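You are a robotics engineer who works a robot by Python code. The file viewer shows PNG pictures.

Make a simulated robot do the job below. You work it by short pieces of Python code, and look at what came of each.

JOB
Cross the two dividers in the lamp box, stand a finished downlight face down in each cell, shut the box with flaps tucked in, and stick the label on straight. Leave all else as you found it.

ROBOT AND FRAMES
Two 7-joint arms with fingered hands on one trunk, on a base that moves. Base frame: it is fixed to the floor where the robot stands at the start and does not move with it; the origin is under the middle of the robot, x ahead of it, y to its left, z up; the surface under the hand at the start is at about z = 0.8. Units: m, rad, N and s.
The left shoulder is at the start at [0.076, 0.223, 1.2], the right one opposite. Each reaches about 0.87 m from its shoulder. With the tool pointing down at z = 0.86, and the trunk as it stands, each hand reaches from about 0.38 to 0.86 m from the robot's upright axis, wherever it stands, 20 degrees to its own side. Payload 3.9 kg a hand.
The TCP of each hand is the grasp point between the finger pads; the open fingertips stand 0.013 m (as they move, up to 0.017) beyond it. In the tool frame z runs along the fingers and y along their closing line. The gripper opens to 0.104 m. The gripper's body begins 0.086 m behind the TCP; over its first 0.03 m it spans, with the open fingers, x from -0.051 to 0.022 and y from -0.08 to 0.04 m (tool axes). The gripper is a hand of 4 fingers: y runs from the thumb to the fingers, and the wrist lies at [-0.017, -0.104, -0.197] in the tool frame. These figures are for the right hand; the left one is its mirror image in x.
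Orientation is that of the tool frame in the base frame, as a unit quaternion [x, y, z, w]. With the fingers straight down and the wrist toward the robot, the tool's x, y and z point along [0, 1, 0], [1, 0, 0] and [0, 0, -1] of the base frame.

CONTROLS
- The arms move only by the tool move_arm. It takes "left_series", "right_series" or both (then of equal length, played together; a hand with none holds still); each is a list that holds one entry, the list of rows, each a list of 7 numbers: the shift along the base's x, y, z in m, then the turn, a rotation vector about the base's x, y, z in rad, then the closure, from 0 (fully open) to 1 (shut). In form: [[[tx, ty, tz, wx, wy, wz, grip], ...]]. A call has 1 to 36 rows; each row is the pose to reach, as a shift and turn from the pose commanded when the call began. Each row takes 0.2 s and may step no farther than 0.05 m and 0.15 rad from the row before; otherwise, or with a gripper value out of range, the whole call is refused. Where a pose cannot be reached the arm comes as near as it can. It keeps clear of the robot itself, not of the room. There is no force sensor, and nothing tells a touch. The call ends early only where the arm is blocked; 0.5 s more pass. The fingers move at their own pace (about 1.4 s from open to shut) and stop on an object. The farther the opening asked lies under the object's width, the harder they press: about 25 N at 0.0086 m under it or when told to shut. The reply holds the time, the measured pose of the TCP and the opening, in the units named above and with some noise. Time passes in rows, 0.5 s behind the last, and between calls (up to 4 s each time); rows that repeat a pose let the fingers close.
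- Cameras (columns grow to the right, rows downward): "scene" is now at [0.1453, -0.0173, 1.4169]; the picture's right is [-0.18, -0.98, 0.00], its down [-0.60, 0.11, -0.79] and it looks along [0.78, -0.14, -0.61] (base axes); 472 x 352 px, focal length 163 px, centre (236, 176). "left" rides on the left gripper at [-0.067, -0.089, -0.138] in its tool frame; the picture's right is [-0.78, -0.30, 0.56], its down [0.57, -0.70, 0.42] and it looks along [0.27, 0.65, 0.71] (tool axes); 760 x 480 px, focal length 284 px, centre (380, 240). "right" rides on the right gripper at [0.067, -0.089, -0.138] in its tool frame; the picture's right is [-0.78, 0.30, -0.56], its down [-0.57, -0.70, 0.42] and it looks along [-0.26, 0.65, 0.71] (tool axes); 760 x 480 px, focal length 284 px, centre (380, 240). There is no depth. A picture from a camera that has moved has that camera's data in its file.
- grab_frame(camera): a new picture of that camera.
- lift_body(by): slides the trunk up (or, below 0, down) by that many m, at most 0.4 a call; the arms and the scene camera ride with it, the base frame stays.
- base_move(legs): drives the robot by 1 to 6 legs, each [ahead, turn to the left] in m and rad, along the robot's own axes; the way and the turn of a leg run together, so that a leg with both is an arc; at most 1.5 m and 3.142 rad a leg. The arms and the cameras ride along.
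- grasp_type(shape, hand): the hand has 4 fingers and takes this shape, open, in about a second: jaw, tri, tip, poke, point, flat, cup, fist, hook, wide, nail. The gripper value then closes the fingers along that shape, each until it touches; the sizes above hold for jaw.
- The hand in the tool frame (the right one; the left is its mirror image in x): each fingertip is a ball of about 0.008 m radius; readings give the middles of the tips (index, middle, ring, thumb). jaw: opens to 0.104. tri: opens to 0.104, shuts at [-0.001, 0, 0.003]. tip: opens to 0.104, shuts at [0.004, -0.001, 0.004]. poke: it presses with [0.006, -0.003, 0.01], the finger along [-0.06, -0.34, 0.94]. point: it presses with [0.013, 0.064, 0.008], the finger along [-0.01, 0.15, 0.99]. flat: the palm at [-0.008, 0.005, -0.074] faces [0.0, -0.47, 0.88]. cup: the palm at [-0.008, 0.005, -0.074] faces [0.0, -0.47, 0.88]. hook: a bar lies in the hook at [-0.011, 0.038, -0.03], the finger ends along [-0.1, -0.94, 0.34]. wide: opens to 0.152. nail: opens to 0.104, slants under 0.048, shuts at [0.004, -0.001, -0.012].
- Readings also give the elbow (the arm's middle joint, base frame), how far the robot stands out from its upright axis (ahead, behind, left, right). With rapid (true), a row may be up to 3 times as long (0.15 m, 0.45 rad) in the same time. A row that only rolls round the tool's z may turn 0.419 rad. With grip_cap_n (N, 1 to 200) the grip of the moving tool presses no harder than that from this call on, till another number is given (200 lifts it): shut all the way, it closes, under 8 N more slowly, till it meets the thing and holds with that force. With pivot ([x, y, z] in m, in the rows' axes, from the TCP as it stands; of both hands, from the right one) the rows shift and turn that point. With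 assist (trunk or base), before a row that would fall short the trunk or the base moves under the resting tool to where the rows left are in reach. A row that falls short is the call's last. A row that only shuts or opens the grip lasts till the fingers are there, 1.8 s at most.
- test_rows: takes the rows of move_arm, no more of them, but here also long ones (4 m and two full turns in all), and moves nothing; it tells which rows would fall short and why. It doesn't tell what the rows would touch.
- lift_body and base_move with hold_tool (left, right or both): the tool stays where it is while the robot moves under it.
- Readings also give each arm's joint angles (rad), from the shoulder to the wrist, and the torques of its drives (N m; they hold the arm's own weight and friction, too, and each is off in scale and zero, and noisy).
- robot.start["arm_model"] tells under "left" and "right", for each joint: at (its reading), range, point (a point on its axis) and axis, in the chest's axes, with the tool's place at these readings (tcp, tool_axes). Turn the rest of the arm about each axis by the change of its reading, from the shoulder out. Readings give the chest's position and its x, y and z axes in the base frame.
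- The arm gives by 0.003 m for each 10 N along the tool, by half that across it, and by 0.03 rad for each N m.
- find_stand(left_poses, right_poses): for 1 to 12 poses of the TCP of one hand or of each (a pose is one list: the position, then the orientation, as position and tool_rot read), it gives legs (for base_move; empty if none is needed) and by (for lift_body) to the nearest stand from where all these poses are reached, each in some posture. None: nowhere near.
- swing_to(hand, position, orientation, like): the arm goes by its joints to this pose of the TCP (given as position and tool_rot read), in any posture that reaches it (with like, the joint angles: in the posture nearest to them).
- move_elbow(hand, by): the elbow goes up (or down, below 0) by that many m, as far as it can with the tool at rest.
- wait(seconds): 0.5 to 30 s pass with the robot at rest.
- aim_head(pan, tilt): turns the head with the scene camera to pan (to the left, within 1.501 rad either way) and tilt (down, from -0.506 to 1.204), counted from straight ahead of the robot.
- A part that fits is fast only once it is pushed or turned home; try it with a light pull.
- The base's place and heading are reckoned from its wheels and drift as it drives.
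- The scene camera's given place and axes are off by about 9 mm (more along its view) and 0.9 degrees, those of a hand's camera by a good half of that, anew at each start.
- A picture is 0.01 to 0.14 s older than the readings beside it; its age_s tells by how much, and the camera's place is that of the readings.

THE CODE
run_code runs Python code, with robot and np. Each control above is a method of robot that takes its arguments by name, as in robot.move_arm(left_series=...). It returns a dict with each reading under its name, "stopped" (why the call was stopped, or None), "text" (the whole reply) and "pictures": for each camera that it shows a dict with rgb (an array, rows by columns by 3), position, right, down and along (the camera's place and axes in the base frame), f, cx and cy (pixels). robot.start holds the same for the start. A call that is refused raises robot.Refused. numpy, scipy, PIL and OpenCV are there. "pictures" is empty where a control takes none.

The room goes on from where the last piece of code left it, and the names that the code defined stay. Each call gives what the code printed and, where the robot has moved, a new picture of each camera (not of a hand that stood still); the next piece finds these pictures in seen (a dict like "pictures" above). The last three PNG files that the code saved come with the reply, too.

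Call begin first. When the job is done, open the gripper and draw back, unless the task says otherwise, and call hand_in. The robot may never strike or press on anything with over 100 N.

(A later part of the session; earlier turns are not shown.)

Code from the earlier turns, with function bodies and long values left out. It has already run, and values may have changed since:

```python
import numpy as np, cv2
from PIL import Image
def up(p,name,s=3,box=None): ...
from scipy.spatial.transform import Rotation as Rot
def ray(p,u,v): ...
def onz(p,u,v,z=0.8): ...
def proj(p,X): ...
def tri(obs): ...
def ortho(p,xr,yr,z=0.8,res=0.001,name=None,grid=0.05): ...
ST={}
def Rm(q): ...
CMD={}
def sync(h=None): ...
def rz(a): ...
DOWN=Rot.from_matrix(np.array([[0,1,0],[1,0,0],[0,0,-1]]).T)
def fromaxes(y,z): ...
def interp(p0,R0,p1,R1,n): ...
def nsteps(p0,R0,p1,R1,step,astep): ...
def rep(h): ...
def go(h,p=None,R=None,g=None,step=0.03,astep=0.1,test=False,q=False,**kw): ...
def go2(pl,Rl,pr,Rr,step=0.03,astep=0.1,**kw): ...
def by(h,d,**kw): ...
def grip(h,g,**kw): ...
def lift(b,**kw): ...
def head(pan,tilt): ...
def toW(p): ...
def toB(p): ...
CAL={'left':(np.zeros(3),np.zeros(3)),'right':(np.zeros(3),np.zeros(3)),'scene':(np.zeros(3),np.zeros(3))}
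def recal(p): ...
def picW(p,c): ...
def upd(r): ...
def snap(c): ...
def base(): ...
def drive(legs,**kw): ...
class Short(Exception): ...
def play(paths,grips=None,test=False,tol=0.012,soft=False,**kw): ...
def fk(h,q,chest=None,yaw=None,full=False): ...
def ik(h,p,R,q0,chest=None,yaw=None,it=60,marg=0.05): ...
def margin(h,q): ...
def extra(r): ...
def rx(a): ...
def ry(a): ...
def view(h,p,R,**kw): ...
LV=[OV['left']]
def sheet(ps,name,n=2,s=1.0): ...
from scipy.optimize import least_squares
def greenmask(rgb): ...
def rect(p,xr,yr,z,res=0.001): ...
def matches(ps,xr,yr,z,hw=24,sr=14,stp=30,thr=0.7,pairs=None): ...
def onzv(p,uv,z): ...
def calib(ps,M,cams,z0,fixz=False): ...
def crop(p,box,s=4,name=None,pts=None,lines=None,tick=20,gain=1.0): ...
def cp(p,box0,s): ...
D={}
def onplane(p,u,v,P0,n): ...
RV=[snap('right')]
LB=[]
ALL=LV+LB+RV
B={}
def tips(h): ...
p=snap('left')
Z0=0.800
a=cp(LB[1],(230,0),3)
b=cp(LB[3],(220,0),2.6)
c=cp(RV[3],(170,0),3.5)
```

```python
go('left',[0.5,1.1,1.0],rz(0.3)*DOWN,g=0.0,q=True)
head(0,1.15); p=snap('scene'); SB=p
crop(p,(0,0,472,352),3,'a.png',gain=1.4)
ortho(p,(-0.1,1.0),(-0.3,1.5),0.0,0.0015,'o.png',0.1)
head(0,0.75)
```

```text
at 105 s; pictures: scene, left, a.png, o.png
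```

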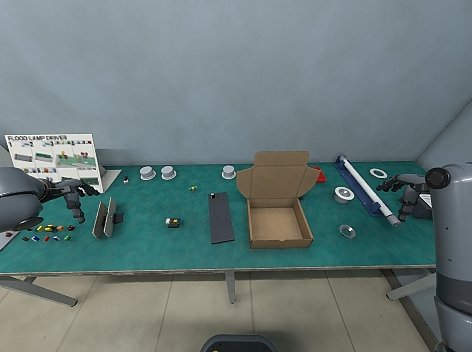

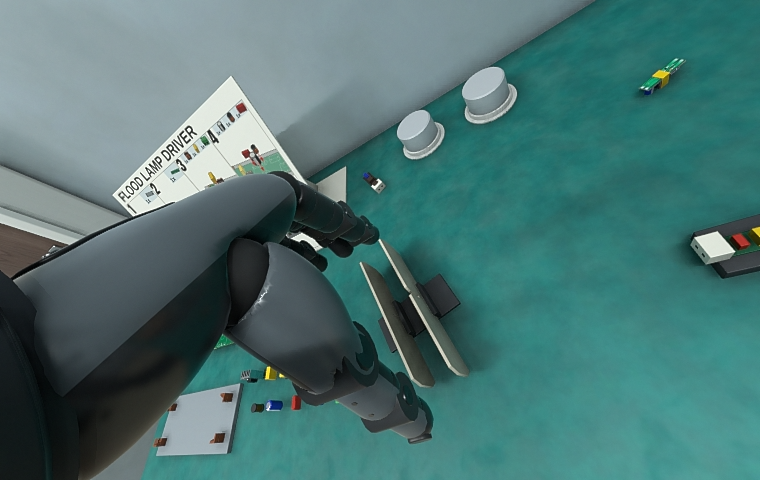

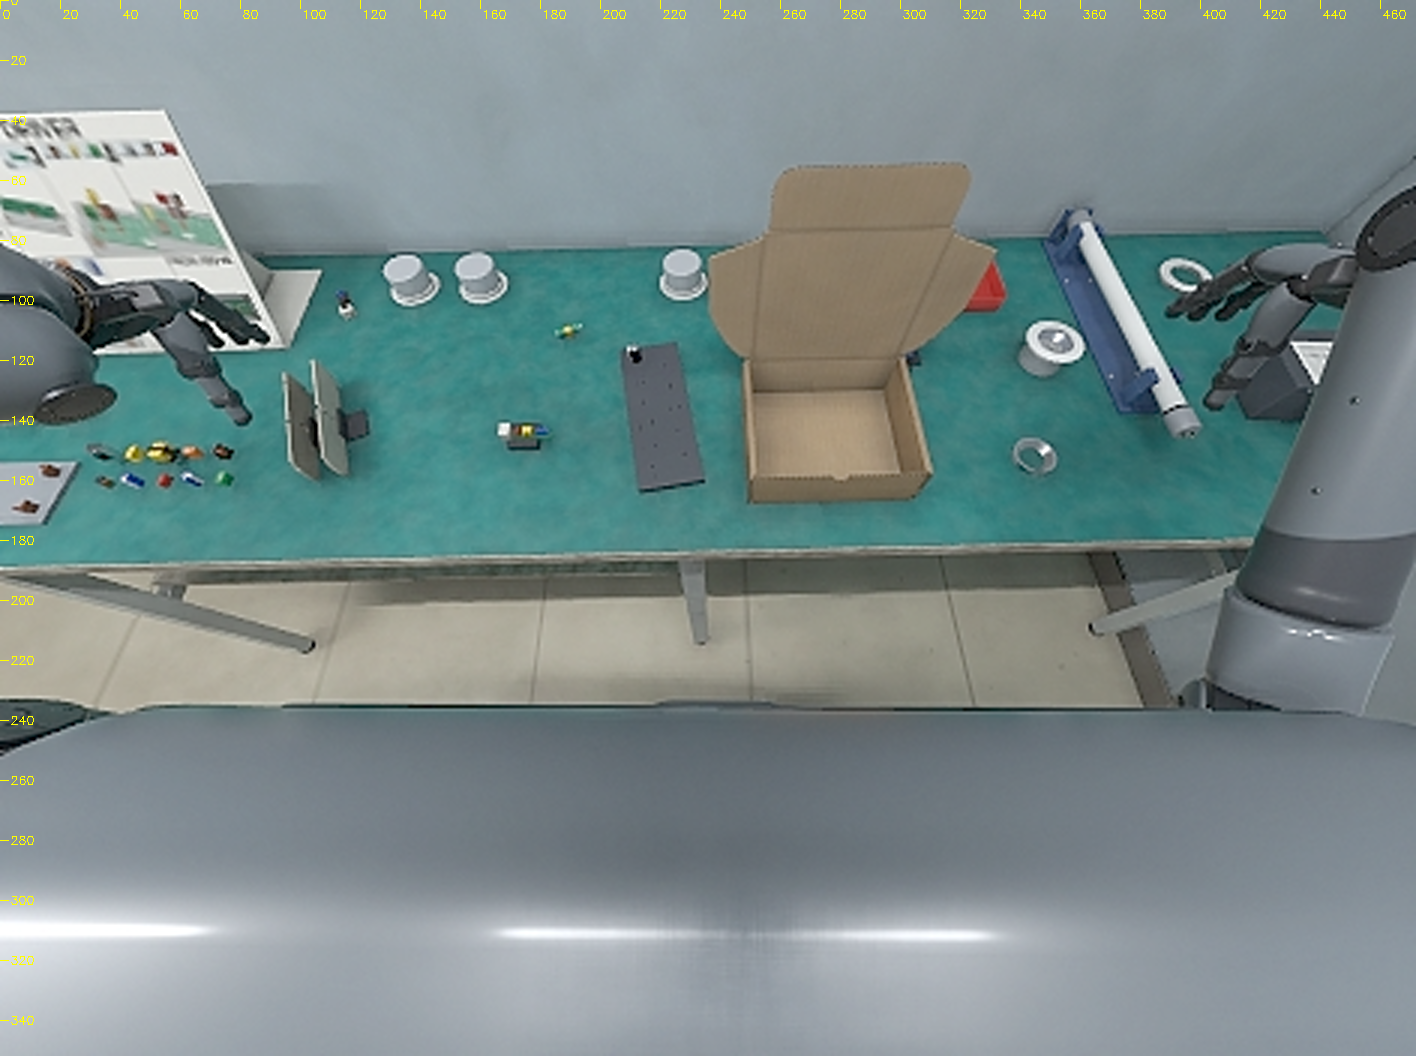

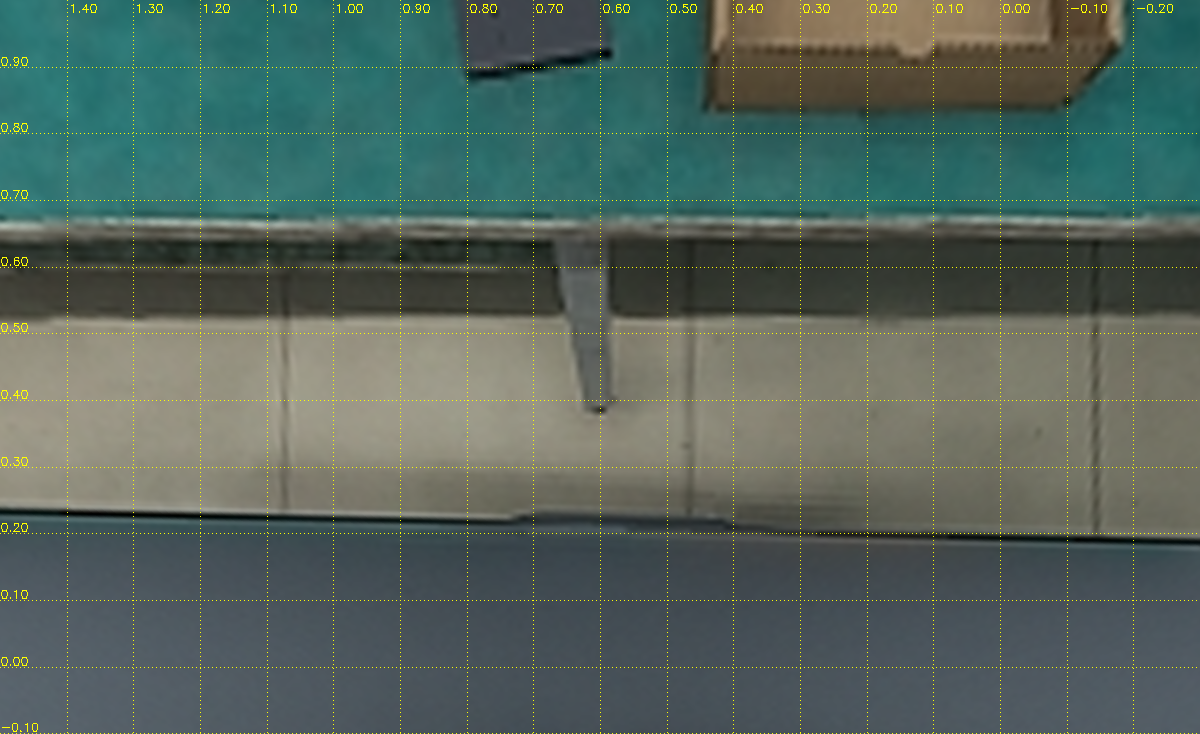

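```python
SEEDS=[np.array(s) for s in([0.4,0.4,0.0,1.8,0.2,-1.6,0.2],[0.6,1.0,-0.5,1.6,0.8,-1.3,0.5],[0.7,0.3,0.3,1.4,-0.5,-1.8,1.2],[0.5,1.2,0.0,1.4,1.2,-1.5,-0.8])]
def best(h,p,R,b,cz):
    out=(-1,None)
    for s in SEEDS:
        q,e=ik(h,np.array(p,float),R,s,np.array([b[0],b[1],cz]),b[2],it=40,marg=0.15)
        if e<1e-3:
            m=margin(h,q).min()
            if m>out[0]: out=(m,q)
    return out
aA=0.3906
poses=[([0.557,1.184,0.85],rz(aA+np.pi/2)*DOWN),([0.557,1.184,0.85],rz(aA-np.pi/2)*DOWN),([0.5725,1.1475,0.92],rz(aA)*DOWN),([0.533,0.46,0.85],DOWN),([0.533,0.46,0.96],DOWN),([0.87,1.07,0.83],DOWN),([0.86,0.97,0.83],DOWN)]
for b in [(0,0.59,0),(0.1,0.7,0),(0.1,0.8,0),(0.1,0.8,-0.4),(0.1,0.9,0),(0.1,0.9,-0.4)]:
    for cz in(1.2,1.3):
        print(b,cz,[round(best('left',p,R,b,cz)[0],2) for p,R in poses])
crop(LV[4],(410,85,600,180),6,'a.png')
crop(LV[2],(560,5,700,115),7,'b.png')
crop(LV[3],(610,15,760,145),7,'c.png')
```

```text
(0, 0.59, 0) 1.2 [np.float64(0.37), -1, np.float64(0.88), np.float64(0.49), np.float64(0.28), -1, -1]
(0, 0.59, 0) 1.3 [np.float64(0.54), -1, np.float64(1.04), np.float64(0.46), np.float64(0.47), -1, -1]
(0.1, 0.7, 0) 1.2 [np.float64(0.15), np.float64(0.72), np.float64(0.37), np.float64(0.23), np.float64(0.21), np.float64(0.69), np.float64(0.97)]
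(0.1, 0.7, 0) 1.3 [np.float64(0.33), np.float64(0.81), np.float64(0.52), np.float64(0.17), np.float64(0.24), -1, np.float64(0.45)]
(0.1, 0.8, 0) 1.2 [-1, np.float64(0.67), np.float64(0.25), -1, -1, np.float64(0.88), np.float64(0.86)]
(0.1, 0.8, 0) 1.3 [np.float64(0.24), np.float64(0.86), np.float64(0.42), -1, -1, -1, np.float64(0.47)]
(0.1, 0.8, -0.4) 1.2 [np.float64(0.19), np.float64(0.51), -1, np.float64(0.28), np.float64(0.2), np.float64(1.12), np.float64(1.01)]
(0.1, 0.8, -0.4) 1.3 [np.float64(0.26), np.float64(0.58), np.float64(0.22), np.float64(0.26), np.float64(0.26), np.float64(1.08), np.float64(1.18)]
(0.1, 0.9, 0) 1.2 [-1, np.float64(0.45), np.float64(0.24), -1, -1, np.float64(0.83), np.float64(0.67)]
(0.1, 0.9, 0) 1.3 [np.float64(0.15), np.float64(0.66), np.float64(0.4), -1, -1, -1, -1]
(0.1, 0.9, -0.4) 1.2 [-1, np.float64(0.3), -1, -1, np.float64(0.15), np.float64(1.02), np.float64(0.91)]
(0.1, 0.9, -0.4) 1.3 [np.float64(0.16), np.float64(0.51), np.float64(0.18), -1, -1, np.float64(1.12), np.float64(1.06)]
at 105 s; pictures: a.png, b.png, c.png
```

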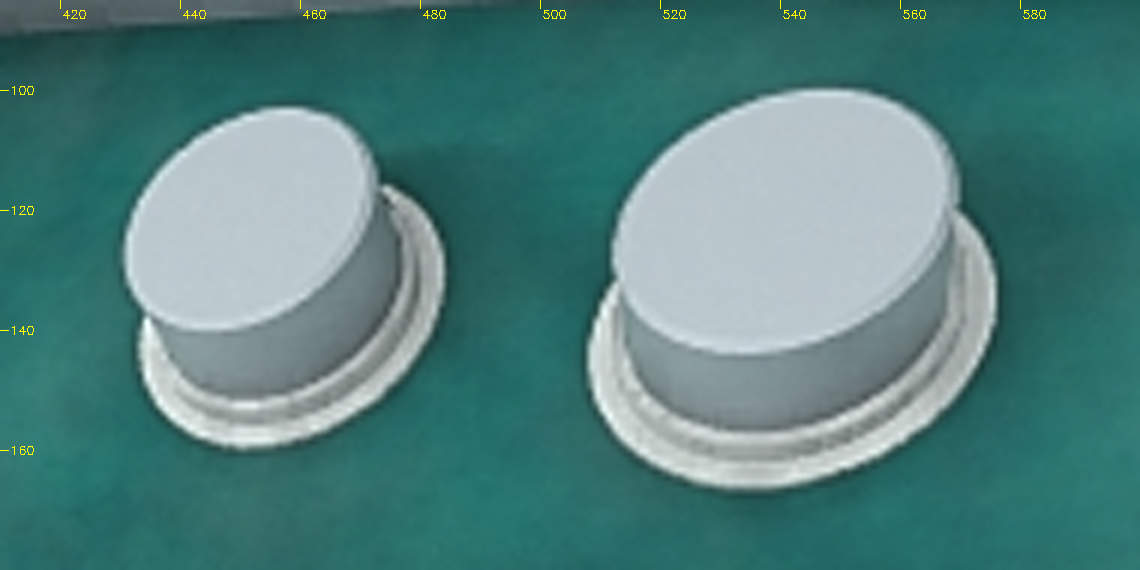

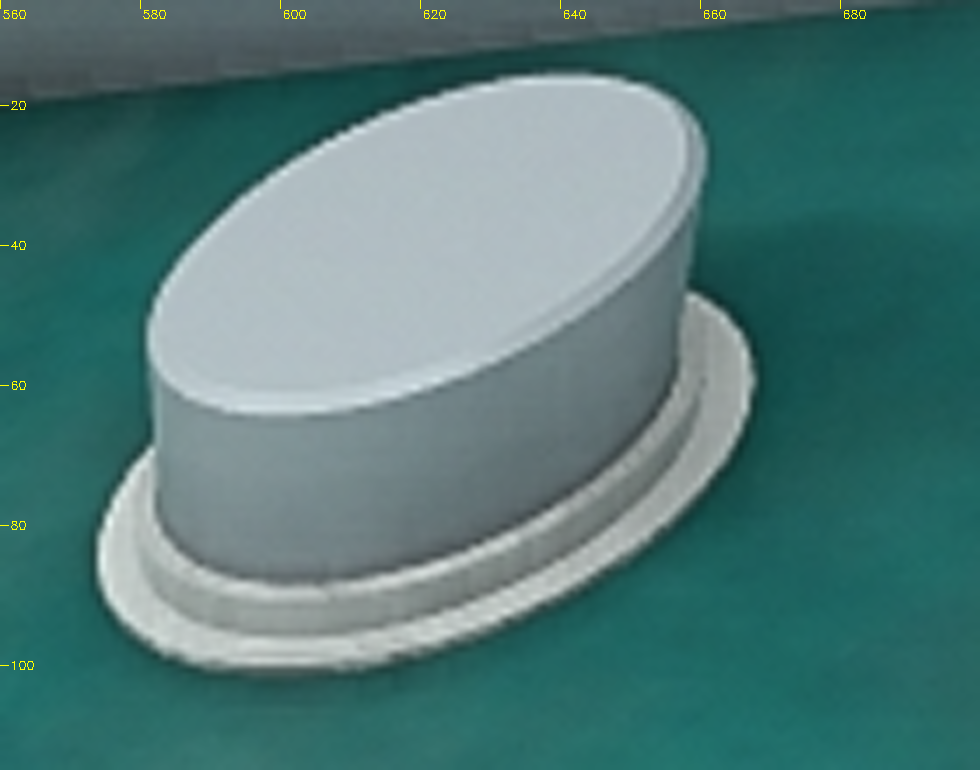

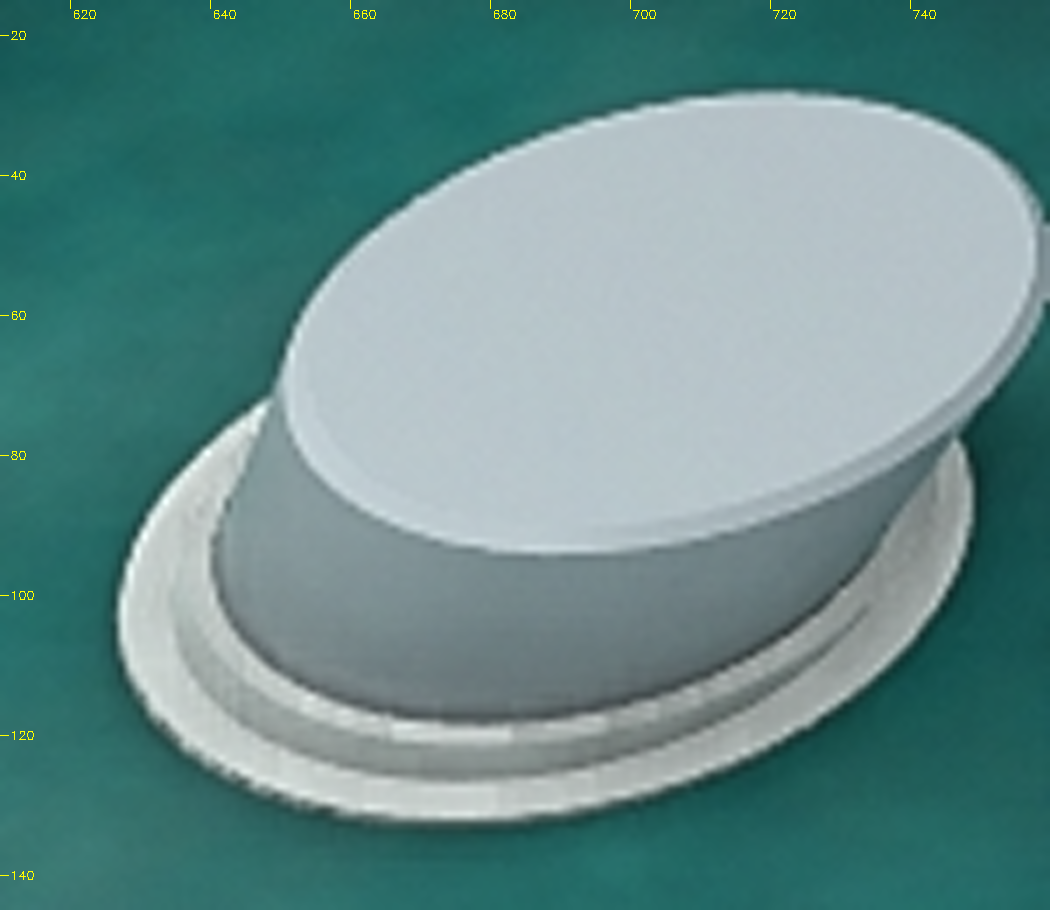

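```python
def fitcirc(obs,x0):
    f=lambda x:[ (np.linalg.norm(onz(p,u,v,x[2])[:2]-x[:2])-x[3])*1000 for p,u,v in obs]
    s=least_squares(f,x0); return s.x,np.round(s.fun,1)
a=cp(LV[4],(410,85),6);b=cp(LV[2],(560,5),7);c=cp(LV[3],(610,15),7)
print('top',fitcirc([a(125,262),a(210,331),a(378,180),a(285,107),b(146,340),b(290,415),b(708,155),b(555,73),c(280,385),c(560,553),c(790,92)],[0.87,1.07,0.84,0.03]))
print('fl',fitcirc([a(139,350),a(245,448),a(446,270),b(97,550),b(290,672),b(756,378),c(117,610),c(470,825),c(976,510)],[0.87,1.07,0.80,0.04]))
print('collar',fitcirc([a(245,402),a(402,255),a(162,350),b(155,500),b(310,585),b(682,355),c(210,555),c(500,722),c(860,570)],[0.87,1.07,0.81,0.03]))
def fine(h,p=None,R=None,tol=0.0006,n=3,q=False,**kw):
    p=CMD[h][0].copy() if p is None else np.array(p,float); R=CMD[h][1] if R is None else R
    go(h,p+OFF[h],R,q=True,**kw)
    for i in range(n):
        e=p-ST[h+'_position']; er=(R*Rm(ST[h+'_tool_rot']).inv())
        if np.linalg.norm(e)<tol and er.magnitude()<0.006: break
        # re-base my record of the commanded pose on what was measured
        sync(h); go(h,p,R,q=True)
    if not q: rep(h)
OFF={'left':np.zeros(3),'right':np.zeros(3)}
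lift(0.05)
go('left',[0.56,1.12,0.98],rz(1.0)*DOWN,q=True)
RB=rz(aA+np.pi/2)*DOWN
print(go('left',[0.557,1.184,0.93],RB,test=True))
fine('left',[0.557,1.184,0.93],RB,g=0.72)
print(ST['left_joint angles'],ST['left_fingertips'])
p=snap('left');crop(p,(200,100,600,450),3,'a.png',pts=[D['Afar'],D['Anear'],D['Bfar'],D['Bnear'],*tips('left')],gain=1.3)
```

```text
top (array([0.8746, 1.1108, 0.8415, 0.0323]), array([-0.9, -0.4,  0.8,  0.2,  1. , -0.2, -1. ,  0.5,  0.4,  0.2, -0.7]))
fl (array([0.8751, 1.1114, 0.8008, 0.0416]), array([-0.3, -0.2,  0.5,  0.6, -0.5, -0.6,  0. ,  0.5, -0. ]))
collar (array([0.8745, 1.1114, 0.8103, 0.0327]), array([ 0.1,  0.4, -0.3,  0.3, -0.3, -0.5,  0.1,  0.2,  0. ]))
every row is in reach
left pos [0.5555 1.1847 0.9299] err mm [-1.5  0.7 -0.1] roterr [-0.005  0.007 -0.007] w 0.0305 t 113.9
[0.717, 1.136, -0.974, 1.143, 0.878, -1.581, 2.173] [[-0.0089, 0.0214, 0.004], [0.0117, 0.0224, 0.0038], [0.0313, 0.0238, -0.0001], [-0.0002, -0.0226, 0.0032]]
at 114 s; pictures: scene, right, left, a.png
```

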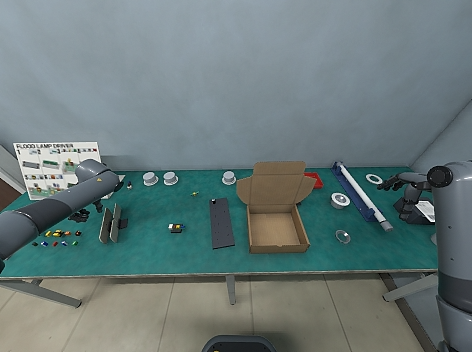

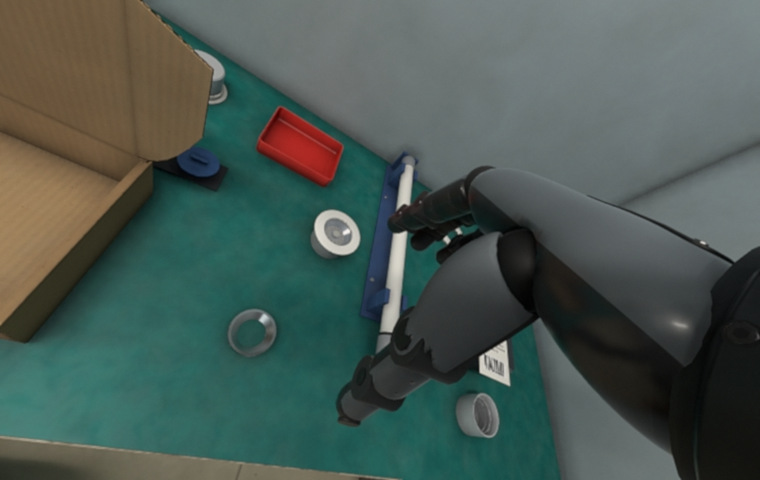

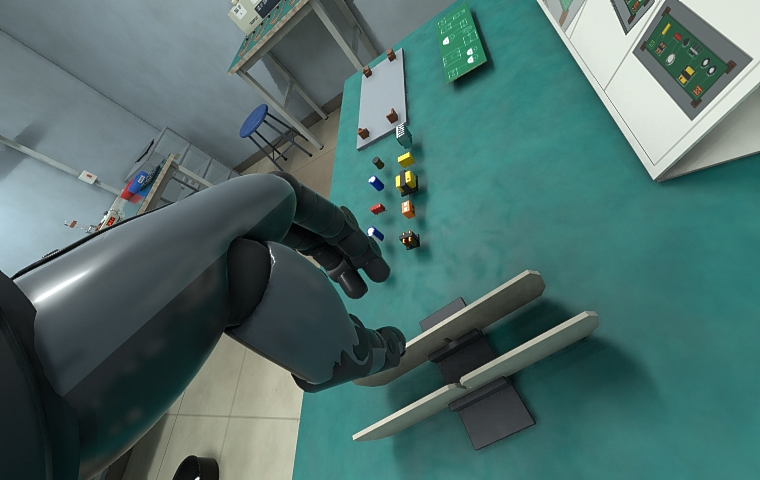

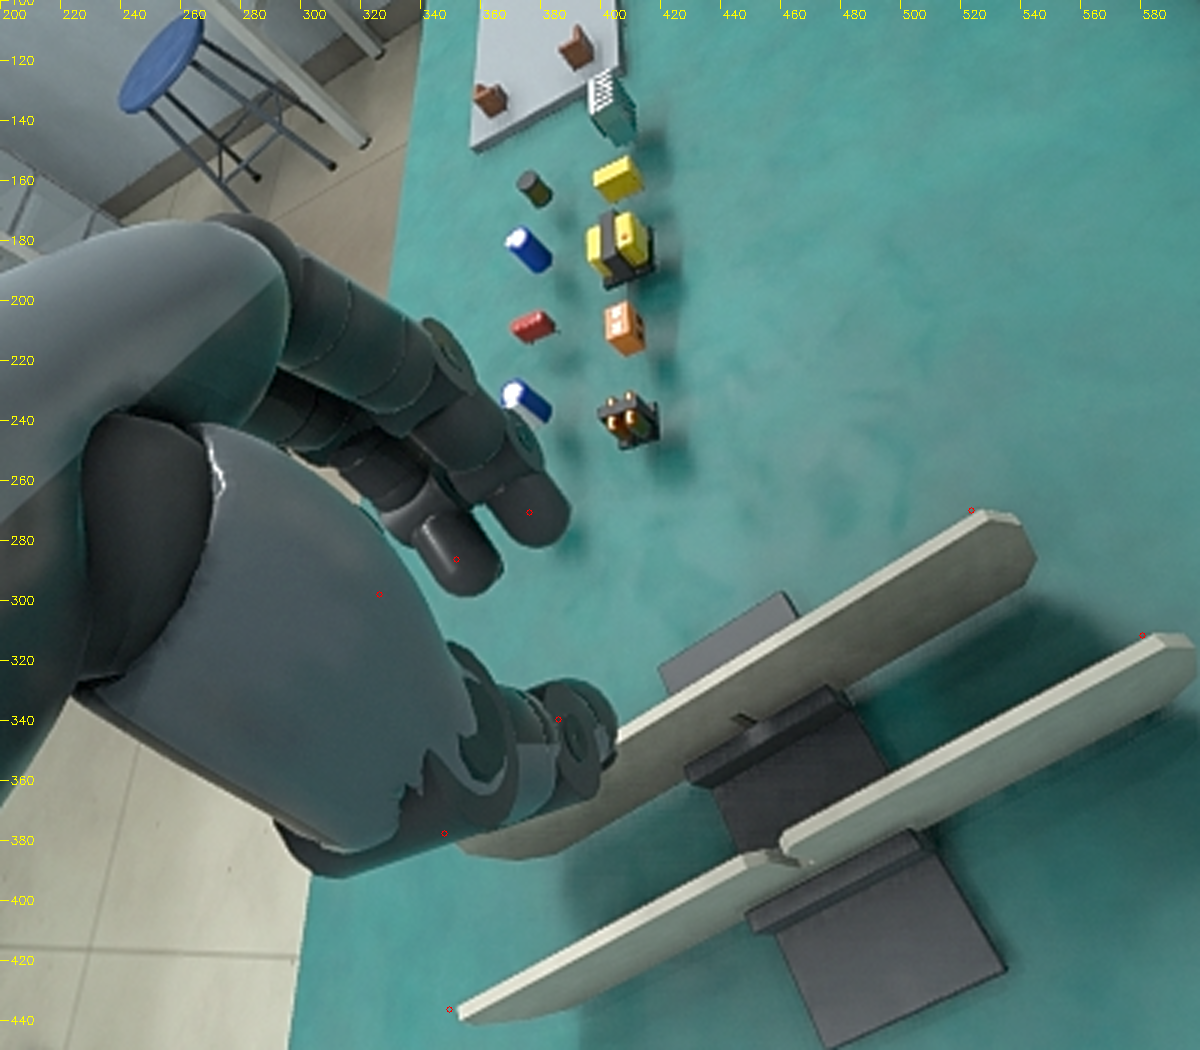

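```python
pp=[];qq=[];cc=[]
for i in range(6):
    upd(robot.wait(seconds=0.5)); pp.append(ST['left_position']); qq.append((Rm(ST['left_tool_rot'])*RB.inv()).as_rotvec()); s=snap('left'); cc.append(np.r_[s['p0'],s['M0'][:,2]])
print(np.array(pp),np.array(qq),np.array(cc),sep='\n')
LV2=[s]
for p,R in [([0.53,1.13,0.92],rz(aA+np.pi/2)*ry(-0.45)*DOWN),([0.55,1.10,0.93],rz(1.2)*rx(0.45)*DOWN),([0.55,1.14,0.95],rz(0.4)*ry(0.35)*DOWN),([0.55,1.12,0.93],rz(0.3)*ry(-0.5)*DOWN),([0.5725,1.1475,0.93],rz(aA)*DOWN)]:
    t=go('left',p,R,test=True); print(t)
    if t.startswith('every'):
        LV2.append(view('left',p,R)); print(ST['left_joint angles'])
sheet(LV2,'a.png')
```

```text
[[0.5556 1.1844 0.9298]
 [0.5557 1.1843 0.9297]
 [0.5557 1.1843 0.9297]
 [0.5556 1.1844 0.9297]
 [0.5556 1.1844 0.9297]
 [0.5557 1.1843 0.9297]]
[[-0.0068  0.0058 -0.0066]
 [-0.0068  0.0058 -0.0066]
 [-0.0068  0.0058 -0.0066]
 [-0.0068  0.0058 -0.0066]
 [-0.0068  0.0058 -0.0066]
 [-0.0068  0.0058 -0.0066]]
[[ 0.6543  1.1263  1.0659 -0.4938  0.4984 -0.7125]
 [ 0.6543  1.1263  1.0659 -0.4938  0.4985 -0.7125]
 [ 0.6543  1.1263  1.0659 -0.4938  0.4984 -0.7126]
 [ 0.6543  1.1263  1.0659 -0.4938  0.4985 -0.7125]
 [ 0.6543  1.1263  1.0659 -0.4939  0.4984 -0.7125]
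 [ 0.6543  1.1263  1.0659 -0.4938  0.4984 -0.7125]]
every row is in reach
[0.749, 0.984, -1.194, 1.222, 0.62, -1.913, 2.428]
every row is in reach
[0.806, 1.159, -1.203, 1.403, 0.796, -1.611, 1.606]
every row is in reach
[0.637, 1.468, -0.969, 1.414, 1.422, -0.953, 0.576]
every row is in reach
[-0.291, 1.175, -0.253, 1.578, -0.597, -0.323, 1.888]
every row is in reach
[0.543, 1.56, -1.136, 1.567, 0.883, -0.489, 1.105]
at 129 s; pictures: scene, left, a.png
```

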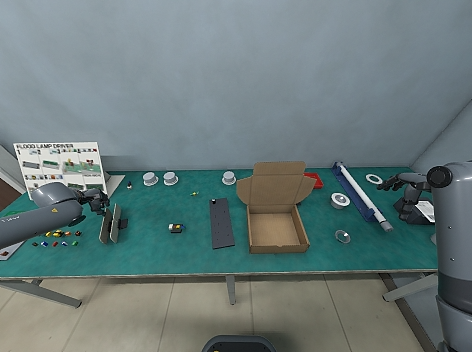

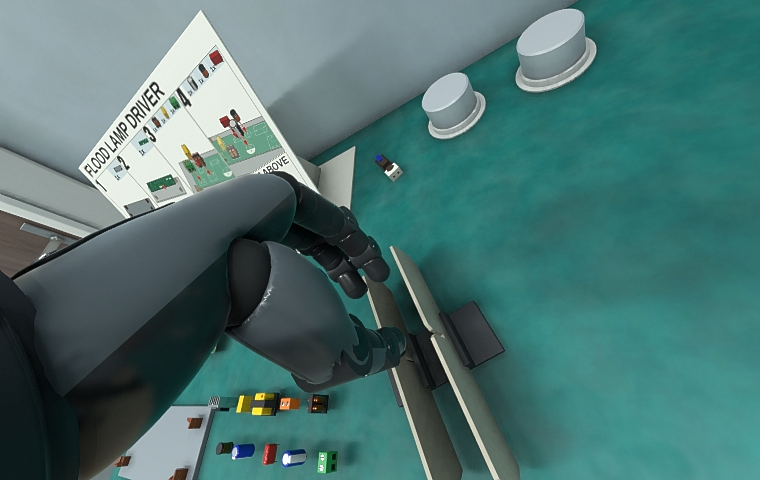

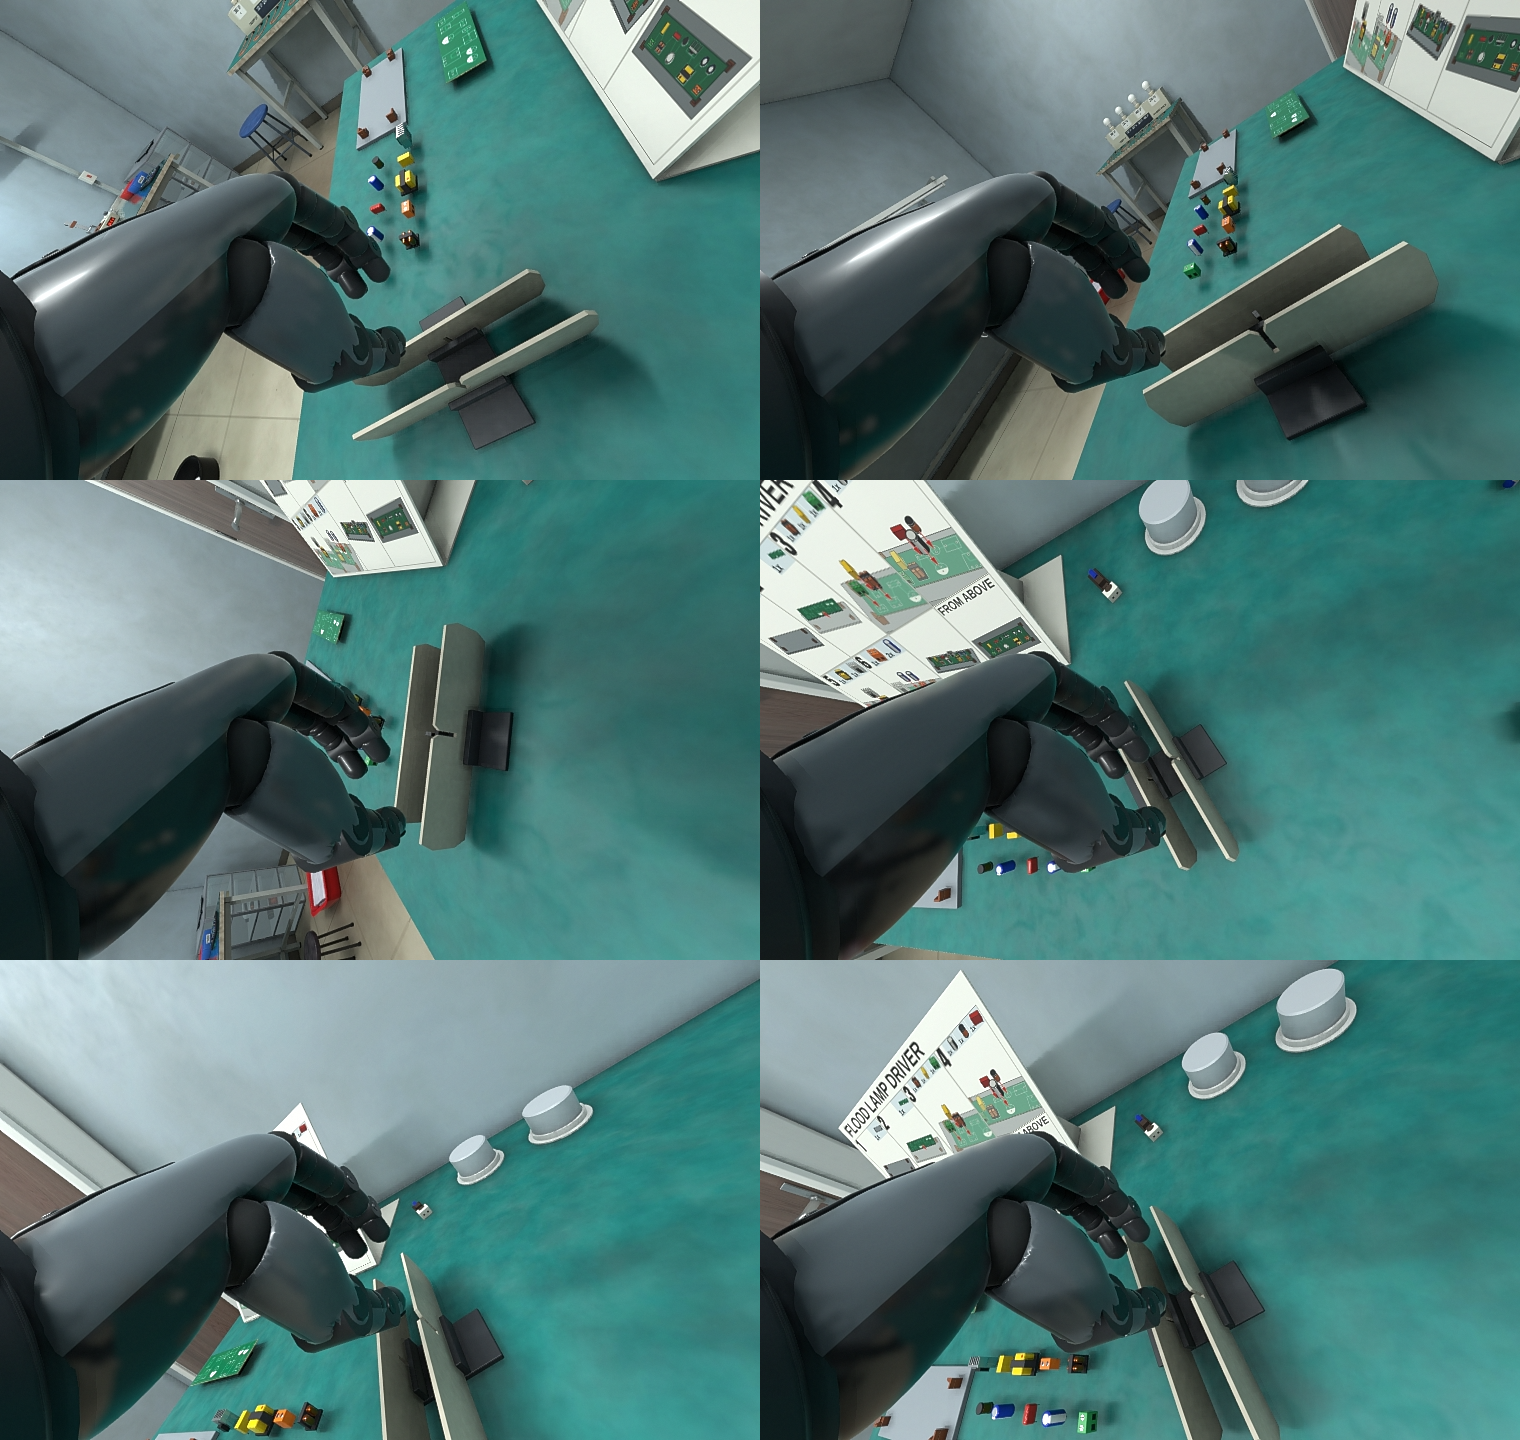

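```python
ALL=LV+LB+RV+LV2
M=matches(ALL,(0.33,0.97),(-0.3,1.45),Z0)
calib(ALL,M,['left','right'],Z0,fixz=True)
save=dict(CAL)
def test_model(usef,usek,usec,usez,perpic=False):
    cams=['left','right']; n=len(ALL)
    def res(x):
        A=np.zeros((len(M),3));Bq=A.copy()
        for i,p in enumerate(ALL):
            k=cams.index(p['cam']); y=x[1+10*k:11+10*k]
            Mx=p['M0']@Rot.from_rotvec(y[3:6]).as_matrix(); o=p['p0']+p['M0']@y[:3]
            if perpic:
                w=x[21+6*i:27+6*i]; Rw=Rot.from_rotvec(w[3:]).as_matrix(); Mx=Rw@Mx; o=p['tcp']+Rw@(o-p['tcp'])+w[:3]
            for col,uvc,out in((0,slice(2,4),A),(1,slice(4,6),Bq)):
                s=M[:,col]==i; uv=(M[s,uvc]-[380,240])/284+y[8:10]*usec
                uv=uv*(1+y[6]*usef+y[7]*usek*(uv**2).sum(1))[:,None]
                d=np.c_[uv,np.ones(len(uv))]@Mx.T
                out[s]=o+d*((0.8+x[0]*usez-o[2])/d[:,2])[:,None]
        return np.r_[((A-Bq)[:,:2]*1000).ravel(),x[:21]/0.01,x[21:]/0.001]
    x0=np.zeros(21+(6*n if perpic else 0))
    s=least_squares(res,x0,loss='soft_l1',x_scale=0.01); r=res(s.x)[:2*len(M)]
    print((usef,usek,usec,usez),'rms %.3f med %.3f'%(np.sqrt(np.mean(r**2)),np.median(abs(r))),s.x[:21])
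    return s.x
for a_ in [(0,0,0,0),(0,0,0,1),(1,0,0,0),(1,1,0,0),(1,1,1,0),(1,1,1,1)]: test_model(*a_)
x=test_model(1,1,0,0,True); print(np.round(x[21:].reshape(-1,6)*1000,1))
```

```text
before rms 1.1473142917823356
n 3240 rms 1.0962744332527978 med 0.7462770127846241 x [ 0.8    -0.0001 -0.0031  0.0046  0.013   0.0035 -0.0025 -0.0046  0.     -0.0008  0.0013 -0.002   0.0013]
(0, 0, 0, 0) rms 1.096 med 0.746 [ 0.     -0.0001 -0.0031  0.0046  0.013   0.0035 -0.0025  0.      0.      0.      0.     -0.0046  0.     -0.0008  0.0013 -0.002   0.0013  0.
  0.      0.      0.    ]
(0, 0, 0, 1) rms 1.086 med 0.736 [-0.0009  0.0005 -0.0026  0.005   0.0134  0.0032 -0.0026 -0.      0.      0.      0.     -0.005   0.0004 -0.0001  0.0012 -0.002   0.0015  0.
  0.      0.      0.    ]
(1, 0, 0, 0) rms 1.096 med 0.744 [ 0.     -0.0001 -0.0031  0.0044  0.0131  0.0036 -0.0025 -0.0009  0.      0.      0.     -0.0046  0.     -0.0006  0.0013 -0.002   0.0013  0.0004
  0.      0.      0.    ]
(1, 1, 0, 0) rms 1.093 med 0.746 [ 0.     -0.0003 -0.0031  0.004   0.0131  0.004  -0.0024 -0.0015 -0.0011 -0.      0.     -0.0037 -0.     -0.0013  0.0012 -0.0041  0.0012  0.0002
 -0.0031  0.      0.    ]
(1, 1, 1, 0) rms 1.028 med 0.713 [ 0.     -0.0011 -0.0032  0.0017  0.0207 -0.0048 -0.0027 -0.0062  0.0017  0.0108  0.0087 -0.0051 -0.0015 -0.0004  0.0026 -0.0051  0.0011  0.0024
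 -0.0042  0.0048  0.0054]
(1, 1, 1, 1) rms 1.011 med 0.695 [-0.0011 -0.0006 -0.0025  0.0014  0.0214 -0.0045 -0.0028 -0.0075  0.0006  0.0108  0.0086 -0.0055 -0.001  -0.0004  0.0032 -0.0043  0.0013  0.0005
 -0.0042  0.0039  0.0063]
(1, 1, 0, 0) rms 0.194 med 0.102 [ 0.      0.0007 -0.002   0.0043  0.0155  0.0014 -0.0042 -0.0005  0.     -0.      0.     -0.0055 -0.0005  0.0006  0.0012 -0.0007 -0.0001  0.0021
  0.0005 -0.     -0.    ]
[[ 0.3  0.3 -1.1 -2.1 -0.   1. ]
 [ 0.6 -0.   0.7  0.8 -0.  -0.7]
 [ 0.3 -1.1 -0.5 -0.  -0.3 -0.7]
 [ 0.4 -0.4  0.4  0.1  0.2  0.3]
 [-0.4 -0.2 -0.1 -0.8  0.4  1.1]
 [ 0.5 -0.3  0.5 -0.2 -0.1 -0.9]
 [-0.3 -0.3 -0.7  0.8  0.3 -0.5]
 [-0.4  0.2  0.1  0.1  0.6  1.2]
 [-0.4  0.6 -0.5  0.4  0.2 -0.4]
 [-0.1 -0.4 -0.8 -0.3  0.2 -0.1]
 [-0.2  0.5 -0.3  0.1  0.1  0.1]
 [-0.2  0.3  0.9  0.  -0.2  0.2]
 [ 0.4  0.5  0.1 -0.3  0.4  0. ]
 [ 0.1  0.5 -0.3  0.5 -0.3 -0.1]
 [ 0.8 -0.6 -0.   0.1 -0.1 -0.2]
 [-0.5 -0.8 -0.3 -0.2  0.3 -0.3]
 [-0.7 -0.7 -0.3 -0.2  0.3  0.1]
 [-0.2 -0.1  0.1 -0.1  0.  -0.1]
 [ 0.3  0.6  0.2  0.1 -0.2  0.6]
 [ 0.6 -0.2  0.5 -0.1 -0.2  0.1]
 [-1.6  0.6  1.2  0.1 -0.2  0.2]
 [-0.8  0.4 -0.8  0.   0.1  0.2]
 [-0.   0.2 -0.4  0.8  0.2 -1.1]
 [ 1.3 -0.6  0.9 -0.1 -0.9 -1.3]
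 [ 0.5  0.6  0.7  0.1 -0.1  1.5]
 [-0.8 -0.1  0.6 -0.3 -0.1  0.1]]
at 129 s; pictures: none, as the robot has not moved
```

```python
def recal(p):
    M=p['M0']; dt,dr=CAL[p['cam']]
    M2=M@Rot.from_rotvec(dr).as_matrix()
    p['position']=p['p0']+M@dt+p.get('dp',0); p['right'],p['down'],p['along']=M2.T
    return p
def ba(ps,M,cams=('left','right')):
    n=len(ps);nc=len(cams)
    def res(x):
        for k,c in enumerate(cams): CAL[c]=(x[6*k:6*k+3].copy(),x[6*k+3:6*k+6].copy())
        A=np.zeros((len(M),3));Bq=A.copy()
        for i,p in enumerate(ps):
            p['dp']=x[6*nc+3*i:6*nc+3*i+3].copy(); recal(p)
            s=M[:,0]==i;A[s]=onzv(p,M[s,2:4],Z0)
            s=M[:,1]==i;Bq[s]=onzv(p,M[s,4:6],Z0)
        return np.r_[((A-Bq)[:,:2]*1000/0.4).ravel(),x[:6*nc]/0.007,x[6*nc:]/0.0006]
    x0=np.r_[np.concatenate([np.r_[CAL[c][0],CAL[c][1]] for c in cams]),np.concatenate([p.get('dp',np.zeros(3)) for p in ps])]
    s=least_squares(res,x0,loss='soft_l1',x_scale=0.01); r=res(s.x)[:2*len(M)]*0.4
    print('rms',np.sqrt(np.mean(r**2)),s.x[:6*nc],'dp std',s.x[6*nc:].reshape(-1,3).std(0))
ba(ALL,M)
M=matches(ALL,(0.33,0.97),(-0.3,1.45),Z0); ba(ALL,M)
XR,YR=(0.30,1.0),(-0.55,1.55)
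def mosaic(ps):
    acc=0;wt=0
    for p in ps:
        g,m,Pw=rect(p,XR,YR,Z0); d=np.linalg.norm(Pw-p['position'],axis=-1)
        w=m*cv2.GaussianBlur(m,(0,0),4)**4*((p['position'][2]-Z0)/d**2)**3
        acc=acc+g*w;wt=wt+w
    return (acc/(wt+1e-9)).astype(np.float32),(wt>0).astype(np.float32)
MOS,MOSM=mosaic(ALL)
Image.fromarray(np.clip(128+MOS*4000,0,255).astype(np.uint8)[:, :]).resize((1400,467)).save('o.png')
def regmatch(p,sr=8,hw=24,stp=24,thr=0.65):
    b,mb,Pw=rect(p,XR,YR,Z0);H,W=b.shape;Xs=[];uv=[]
    for r in range(hw+sr,H-hw-sr,stp):
        for c in range(hw+sr,W-hw-sr,stp):
            if mb[r,c]<1 or mb[r-hw:r+hw+1,c-hw:c+hw+1].min()<1 or MOSM[r-hw:r+hw+1,c-hw:c+hw+1].min()<1: continue
            s=cv2.matchTemplate(MOS[r-hw-sr:r+hw+sr+1,c-hw-sr:c+hw+sr+1],b[r-hw:r+hw+1,c-hw:c+hw+1],cv2.TM_CCOEFF_NORMED)
            k=np.unravel_index(s.argmax(),s.shape)
            if s[k]<thr or min(k)==0 or max(k)==2*sr: continue
            f=lambda l,m_,r_:(l-r_)/(2*(l-2*m_+r_))
            dr=k[0]-sr+f(s[k[0]-1,k[1]],s[k],s[k[0]+1,k[1]]);dc=k[1]-sr+f(s[k[0],k[1]-1],s[k],s[k[0],k[1]+1])
            Xs.append(Pw[r,c]-np.array([dr,dc,0])*0.001);uv.append(proj(p,Pw[r,c]))
    return np.array(Xs),np.array(uv)
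def register(p,sr=8,q=False):
    Xs,uv=regmatch(p,sr)
    if len(Xs)<5: print('register: too few',len(Xs)); return p
    def res(x):
        p['dp']=x.copy();recal(p);return np.r_[((onzv(p,uv,Z0)-Xs)[:,:2]*1000/0.4).ravel(),x/0.002]
    s=least_squares(res,p.get('dp',np.zeros(3)),loss='soft_l1',x_scale=0.01);r=res(s.x)[:-3]*0.4
    if not q: print('reg n',len(Xs),'dp mm',np.round(s.x*1000,1),'med',np.round(np.median(abs(r)),2))
    return p
a=cp(LV[6],(430,230),5);b=cp(LV[2],(340,160),6);c=cp(LV[1],(420,200),5);e_=cp(LV2[0],(200,100),3)
for nm,o in dict(Afar=[a(62,116),b(586,84),c(236,50),e_(1154,636)],Anear=[a(1226,263),b(252,984),c(773,1003),e_(459,1012)],
  Aslot=[a(532,222),b(496,553)],
  Bfar=[a(52,290),b(408,129),c(90,177),e_(983,513)],Bnear=[a(1109,517),b(114,868),c(452,1009)],
  r1=[a(462,105),b(748,524),c(607,325),e_(1006,967)],rw1=[b(586,473),c(466,359)]).items():
    X,e=tri(o);D[nm]=X;print(nm,X,e)
for k in 'AB':
    d=D[k+'far']-D[k+'near'];print(k,np.linalg.norm(d),np.arctan2(d[1],d[0]),(D[k+'far']+D[k+'near'])/2)
```

```text
rms 0.25216653303231074 [ 0.001  -0.002   0.0043  0.0151  0.0003 -0.0049 -0.0056 -0.0006  0.0002  0.0022 -0.0009 -0.001 ] dp std [0.0007 0.0006 0.0007]
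rms 0.2616504547775727 [ 0.001  -0.002   0.0043  0.0151  0.0002 -0.0049 -0.0057 -0.0005  0.0003  0.0024 -0.0009 -0.001 ] dp std [0.0007 0.0006 0.0007]
Afar [0.6582 1.1829 0.8572] [array([-0.1, -0.2]), array([-0.2,  0. ]), array([-0. ,  0.4]), array([0.8, 0.2])]
Anear [0.4866 1.1123 0.8573] [array([ 0.1, -0.1]), array([-0.4,  0.1]), array([ 0.4, -0.1]), array([ 0.4, -0.3])]
Aslot [0.573  1.148  0.8306] [array([-0.2, -0.1]), array([-0.1,  0.2])]
Bfar [0.634  1.2161 0.8569] [array([-0.2, -0.3]), array([-0.1,  0.3]), array([-0. ,  0.1]), array([ 0.2, -0.3])]
Bnear [0.4808 1.1532 0.8567] [array([-0.2,  0.4]), array([-0.2,  0.1]), array([ 0.5, -0.3])]
r1 [0.6087 1.1248 0.8032] [array([ 0.1, -0. ]), array([-0.3, -0.1]), array([0.3, 0.2]), array([0.7, 0. ])]
rw1 [0.5972 1.1492 0.8219] [array([-0. ,  0.2]), array([-0.1, -0.2])]
A 0.18562129520660411 0.39012363272136064 [0.5724 1.1476 0.8572]
B 0.1656076282621646 0.38924819727064264 [0.5574 1.1846 0.8568]
at 129 s; pictures: o.png
```

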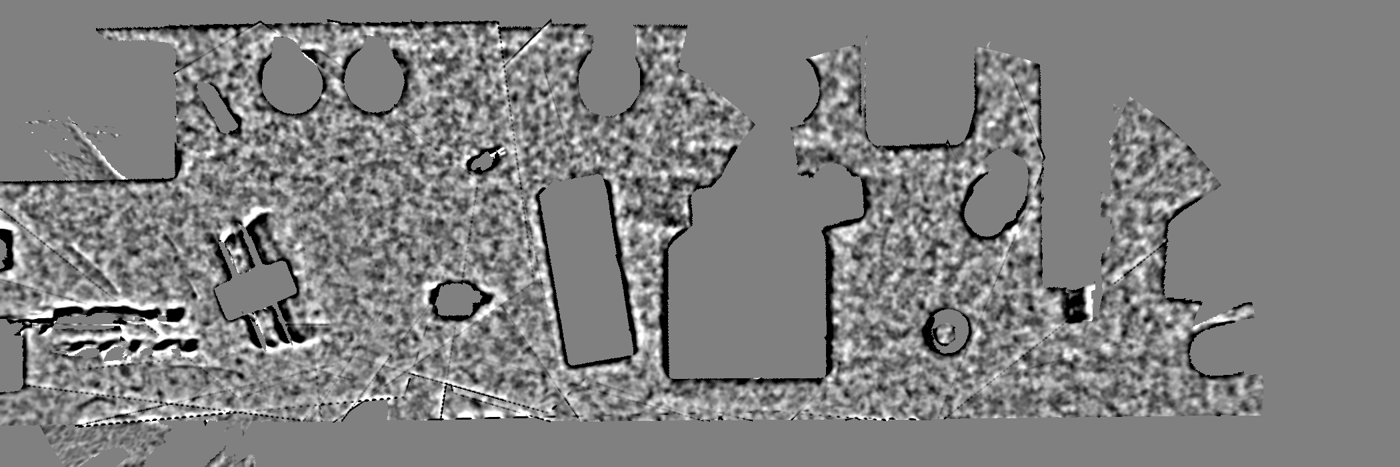

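```python
def truepose(h,q=True):
    p=register(snap(h),q=q); return ST[h+'_position']+p.get('dp',0),Rm(ST[h+'_tool_rot']),p
def settle(h,p,R=None,tol=0.0008,rtol=0.006,n=3,vis=True,**kw):
    p=np.array(p,float); R=CMD[h][1] if R is None else R
    go(h,p,R,q=True,**kw)
    for i in range(n+1):
        if vis: pt,Rt,pic=truepose(h)
        else: pt,Rt,pic=ST[h+'_position'],Rm(ST[h+'_tool_rot']),None
        e=p-pt; er=R*Rt.inv()
        if (np.linalg.norm(e)<tol and er.magnitude()<rtol) or i==n: break
        CMD[h]=(pt.copy(),Rt); go(h,p,R,q=True)
    print('settled',h,pt,'err mm',np.round(-e*1000,1),'rot',np.round(-er.as_rotvec(),3),'n',i)
    return pic
aA=0.390
dA=np.array([np.cos(aA),np.sin(aA),0]); nA=np.array([-np.sin(aA),np.cos(aA),0])
cA=np.array([0.5724,1.1476,0.8572]); cB=np.array([0.5574,1.1846,0.8568])
RB=rz(aA+np.pi/2)*DOWN
print(RB.as_matrix().T)
gB=cB+RB.apply([0.026,0.0005,0]); gB[2]=0.848
go('left',[gB[0],gB[1],0.92],RB,q=True)
p=settle('left',[gB[0],gB[1],0.88],RB)
print(ST['left_joint angles'],ST['left_width'])
crop(p,(200,100,700,480),2.5,'a.png',pts=[D['Afar'],D['Anear'],D['Bfar'],D['Bnear'],*tips('left')],gain=1.3)
```

```text
[[-0.9249 -0.3802 -0.    ]
 [-0.3802  0.9249  0.    ]
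 [ 0.      0.     -1.    ]]
settled left [0.5322 1.175  0.8799] err mm [-1.  -0.2 -0.1] rot [ 0.002 -0.006  0.   ] n 3
[0.667, 1.141, -1.082, 1.189, 0.904, -1.48, 2.297] 0.0305
at 135 s; pictures: scene, left, a.png
```

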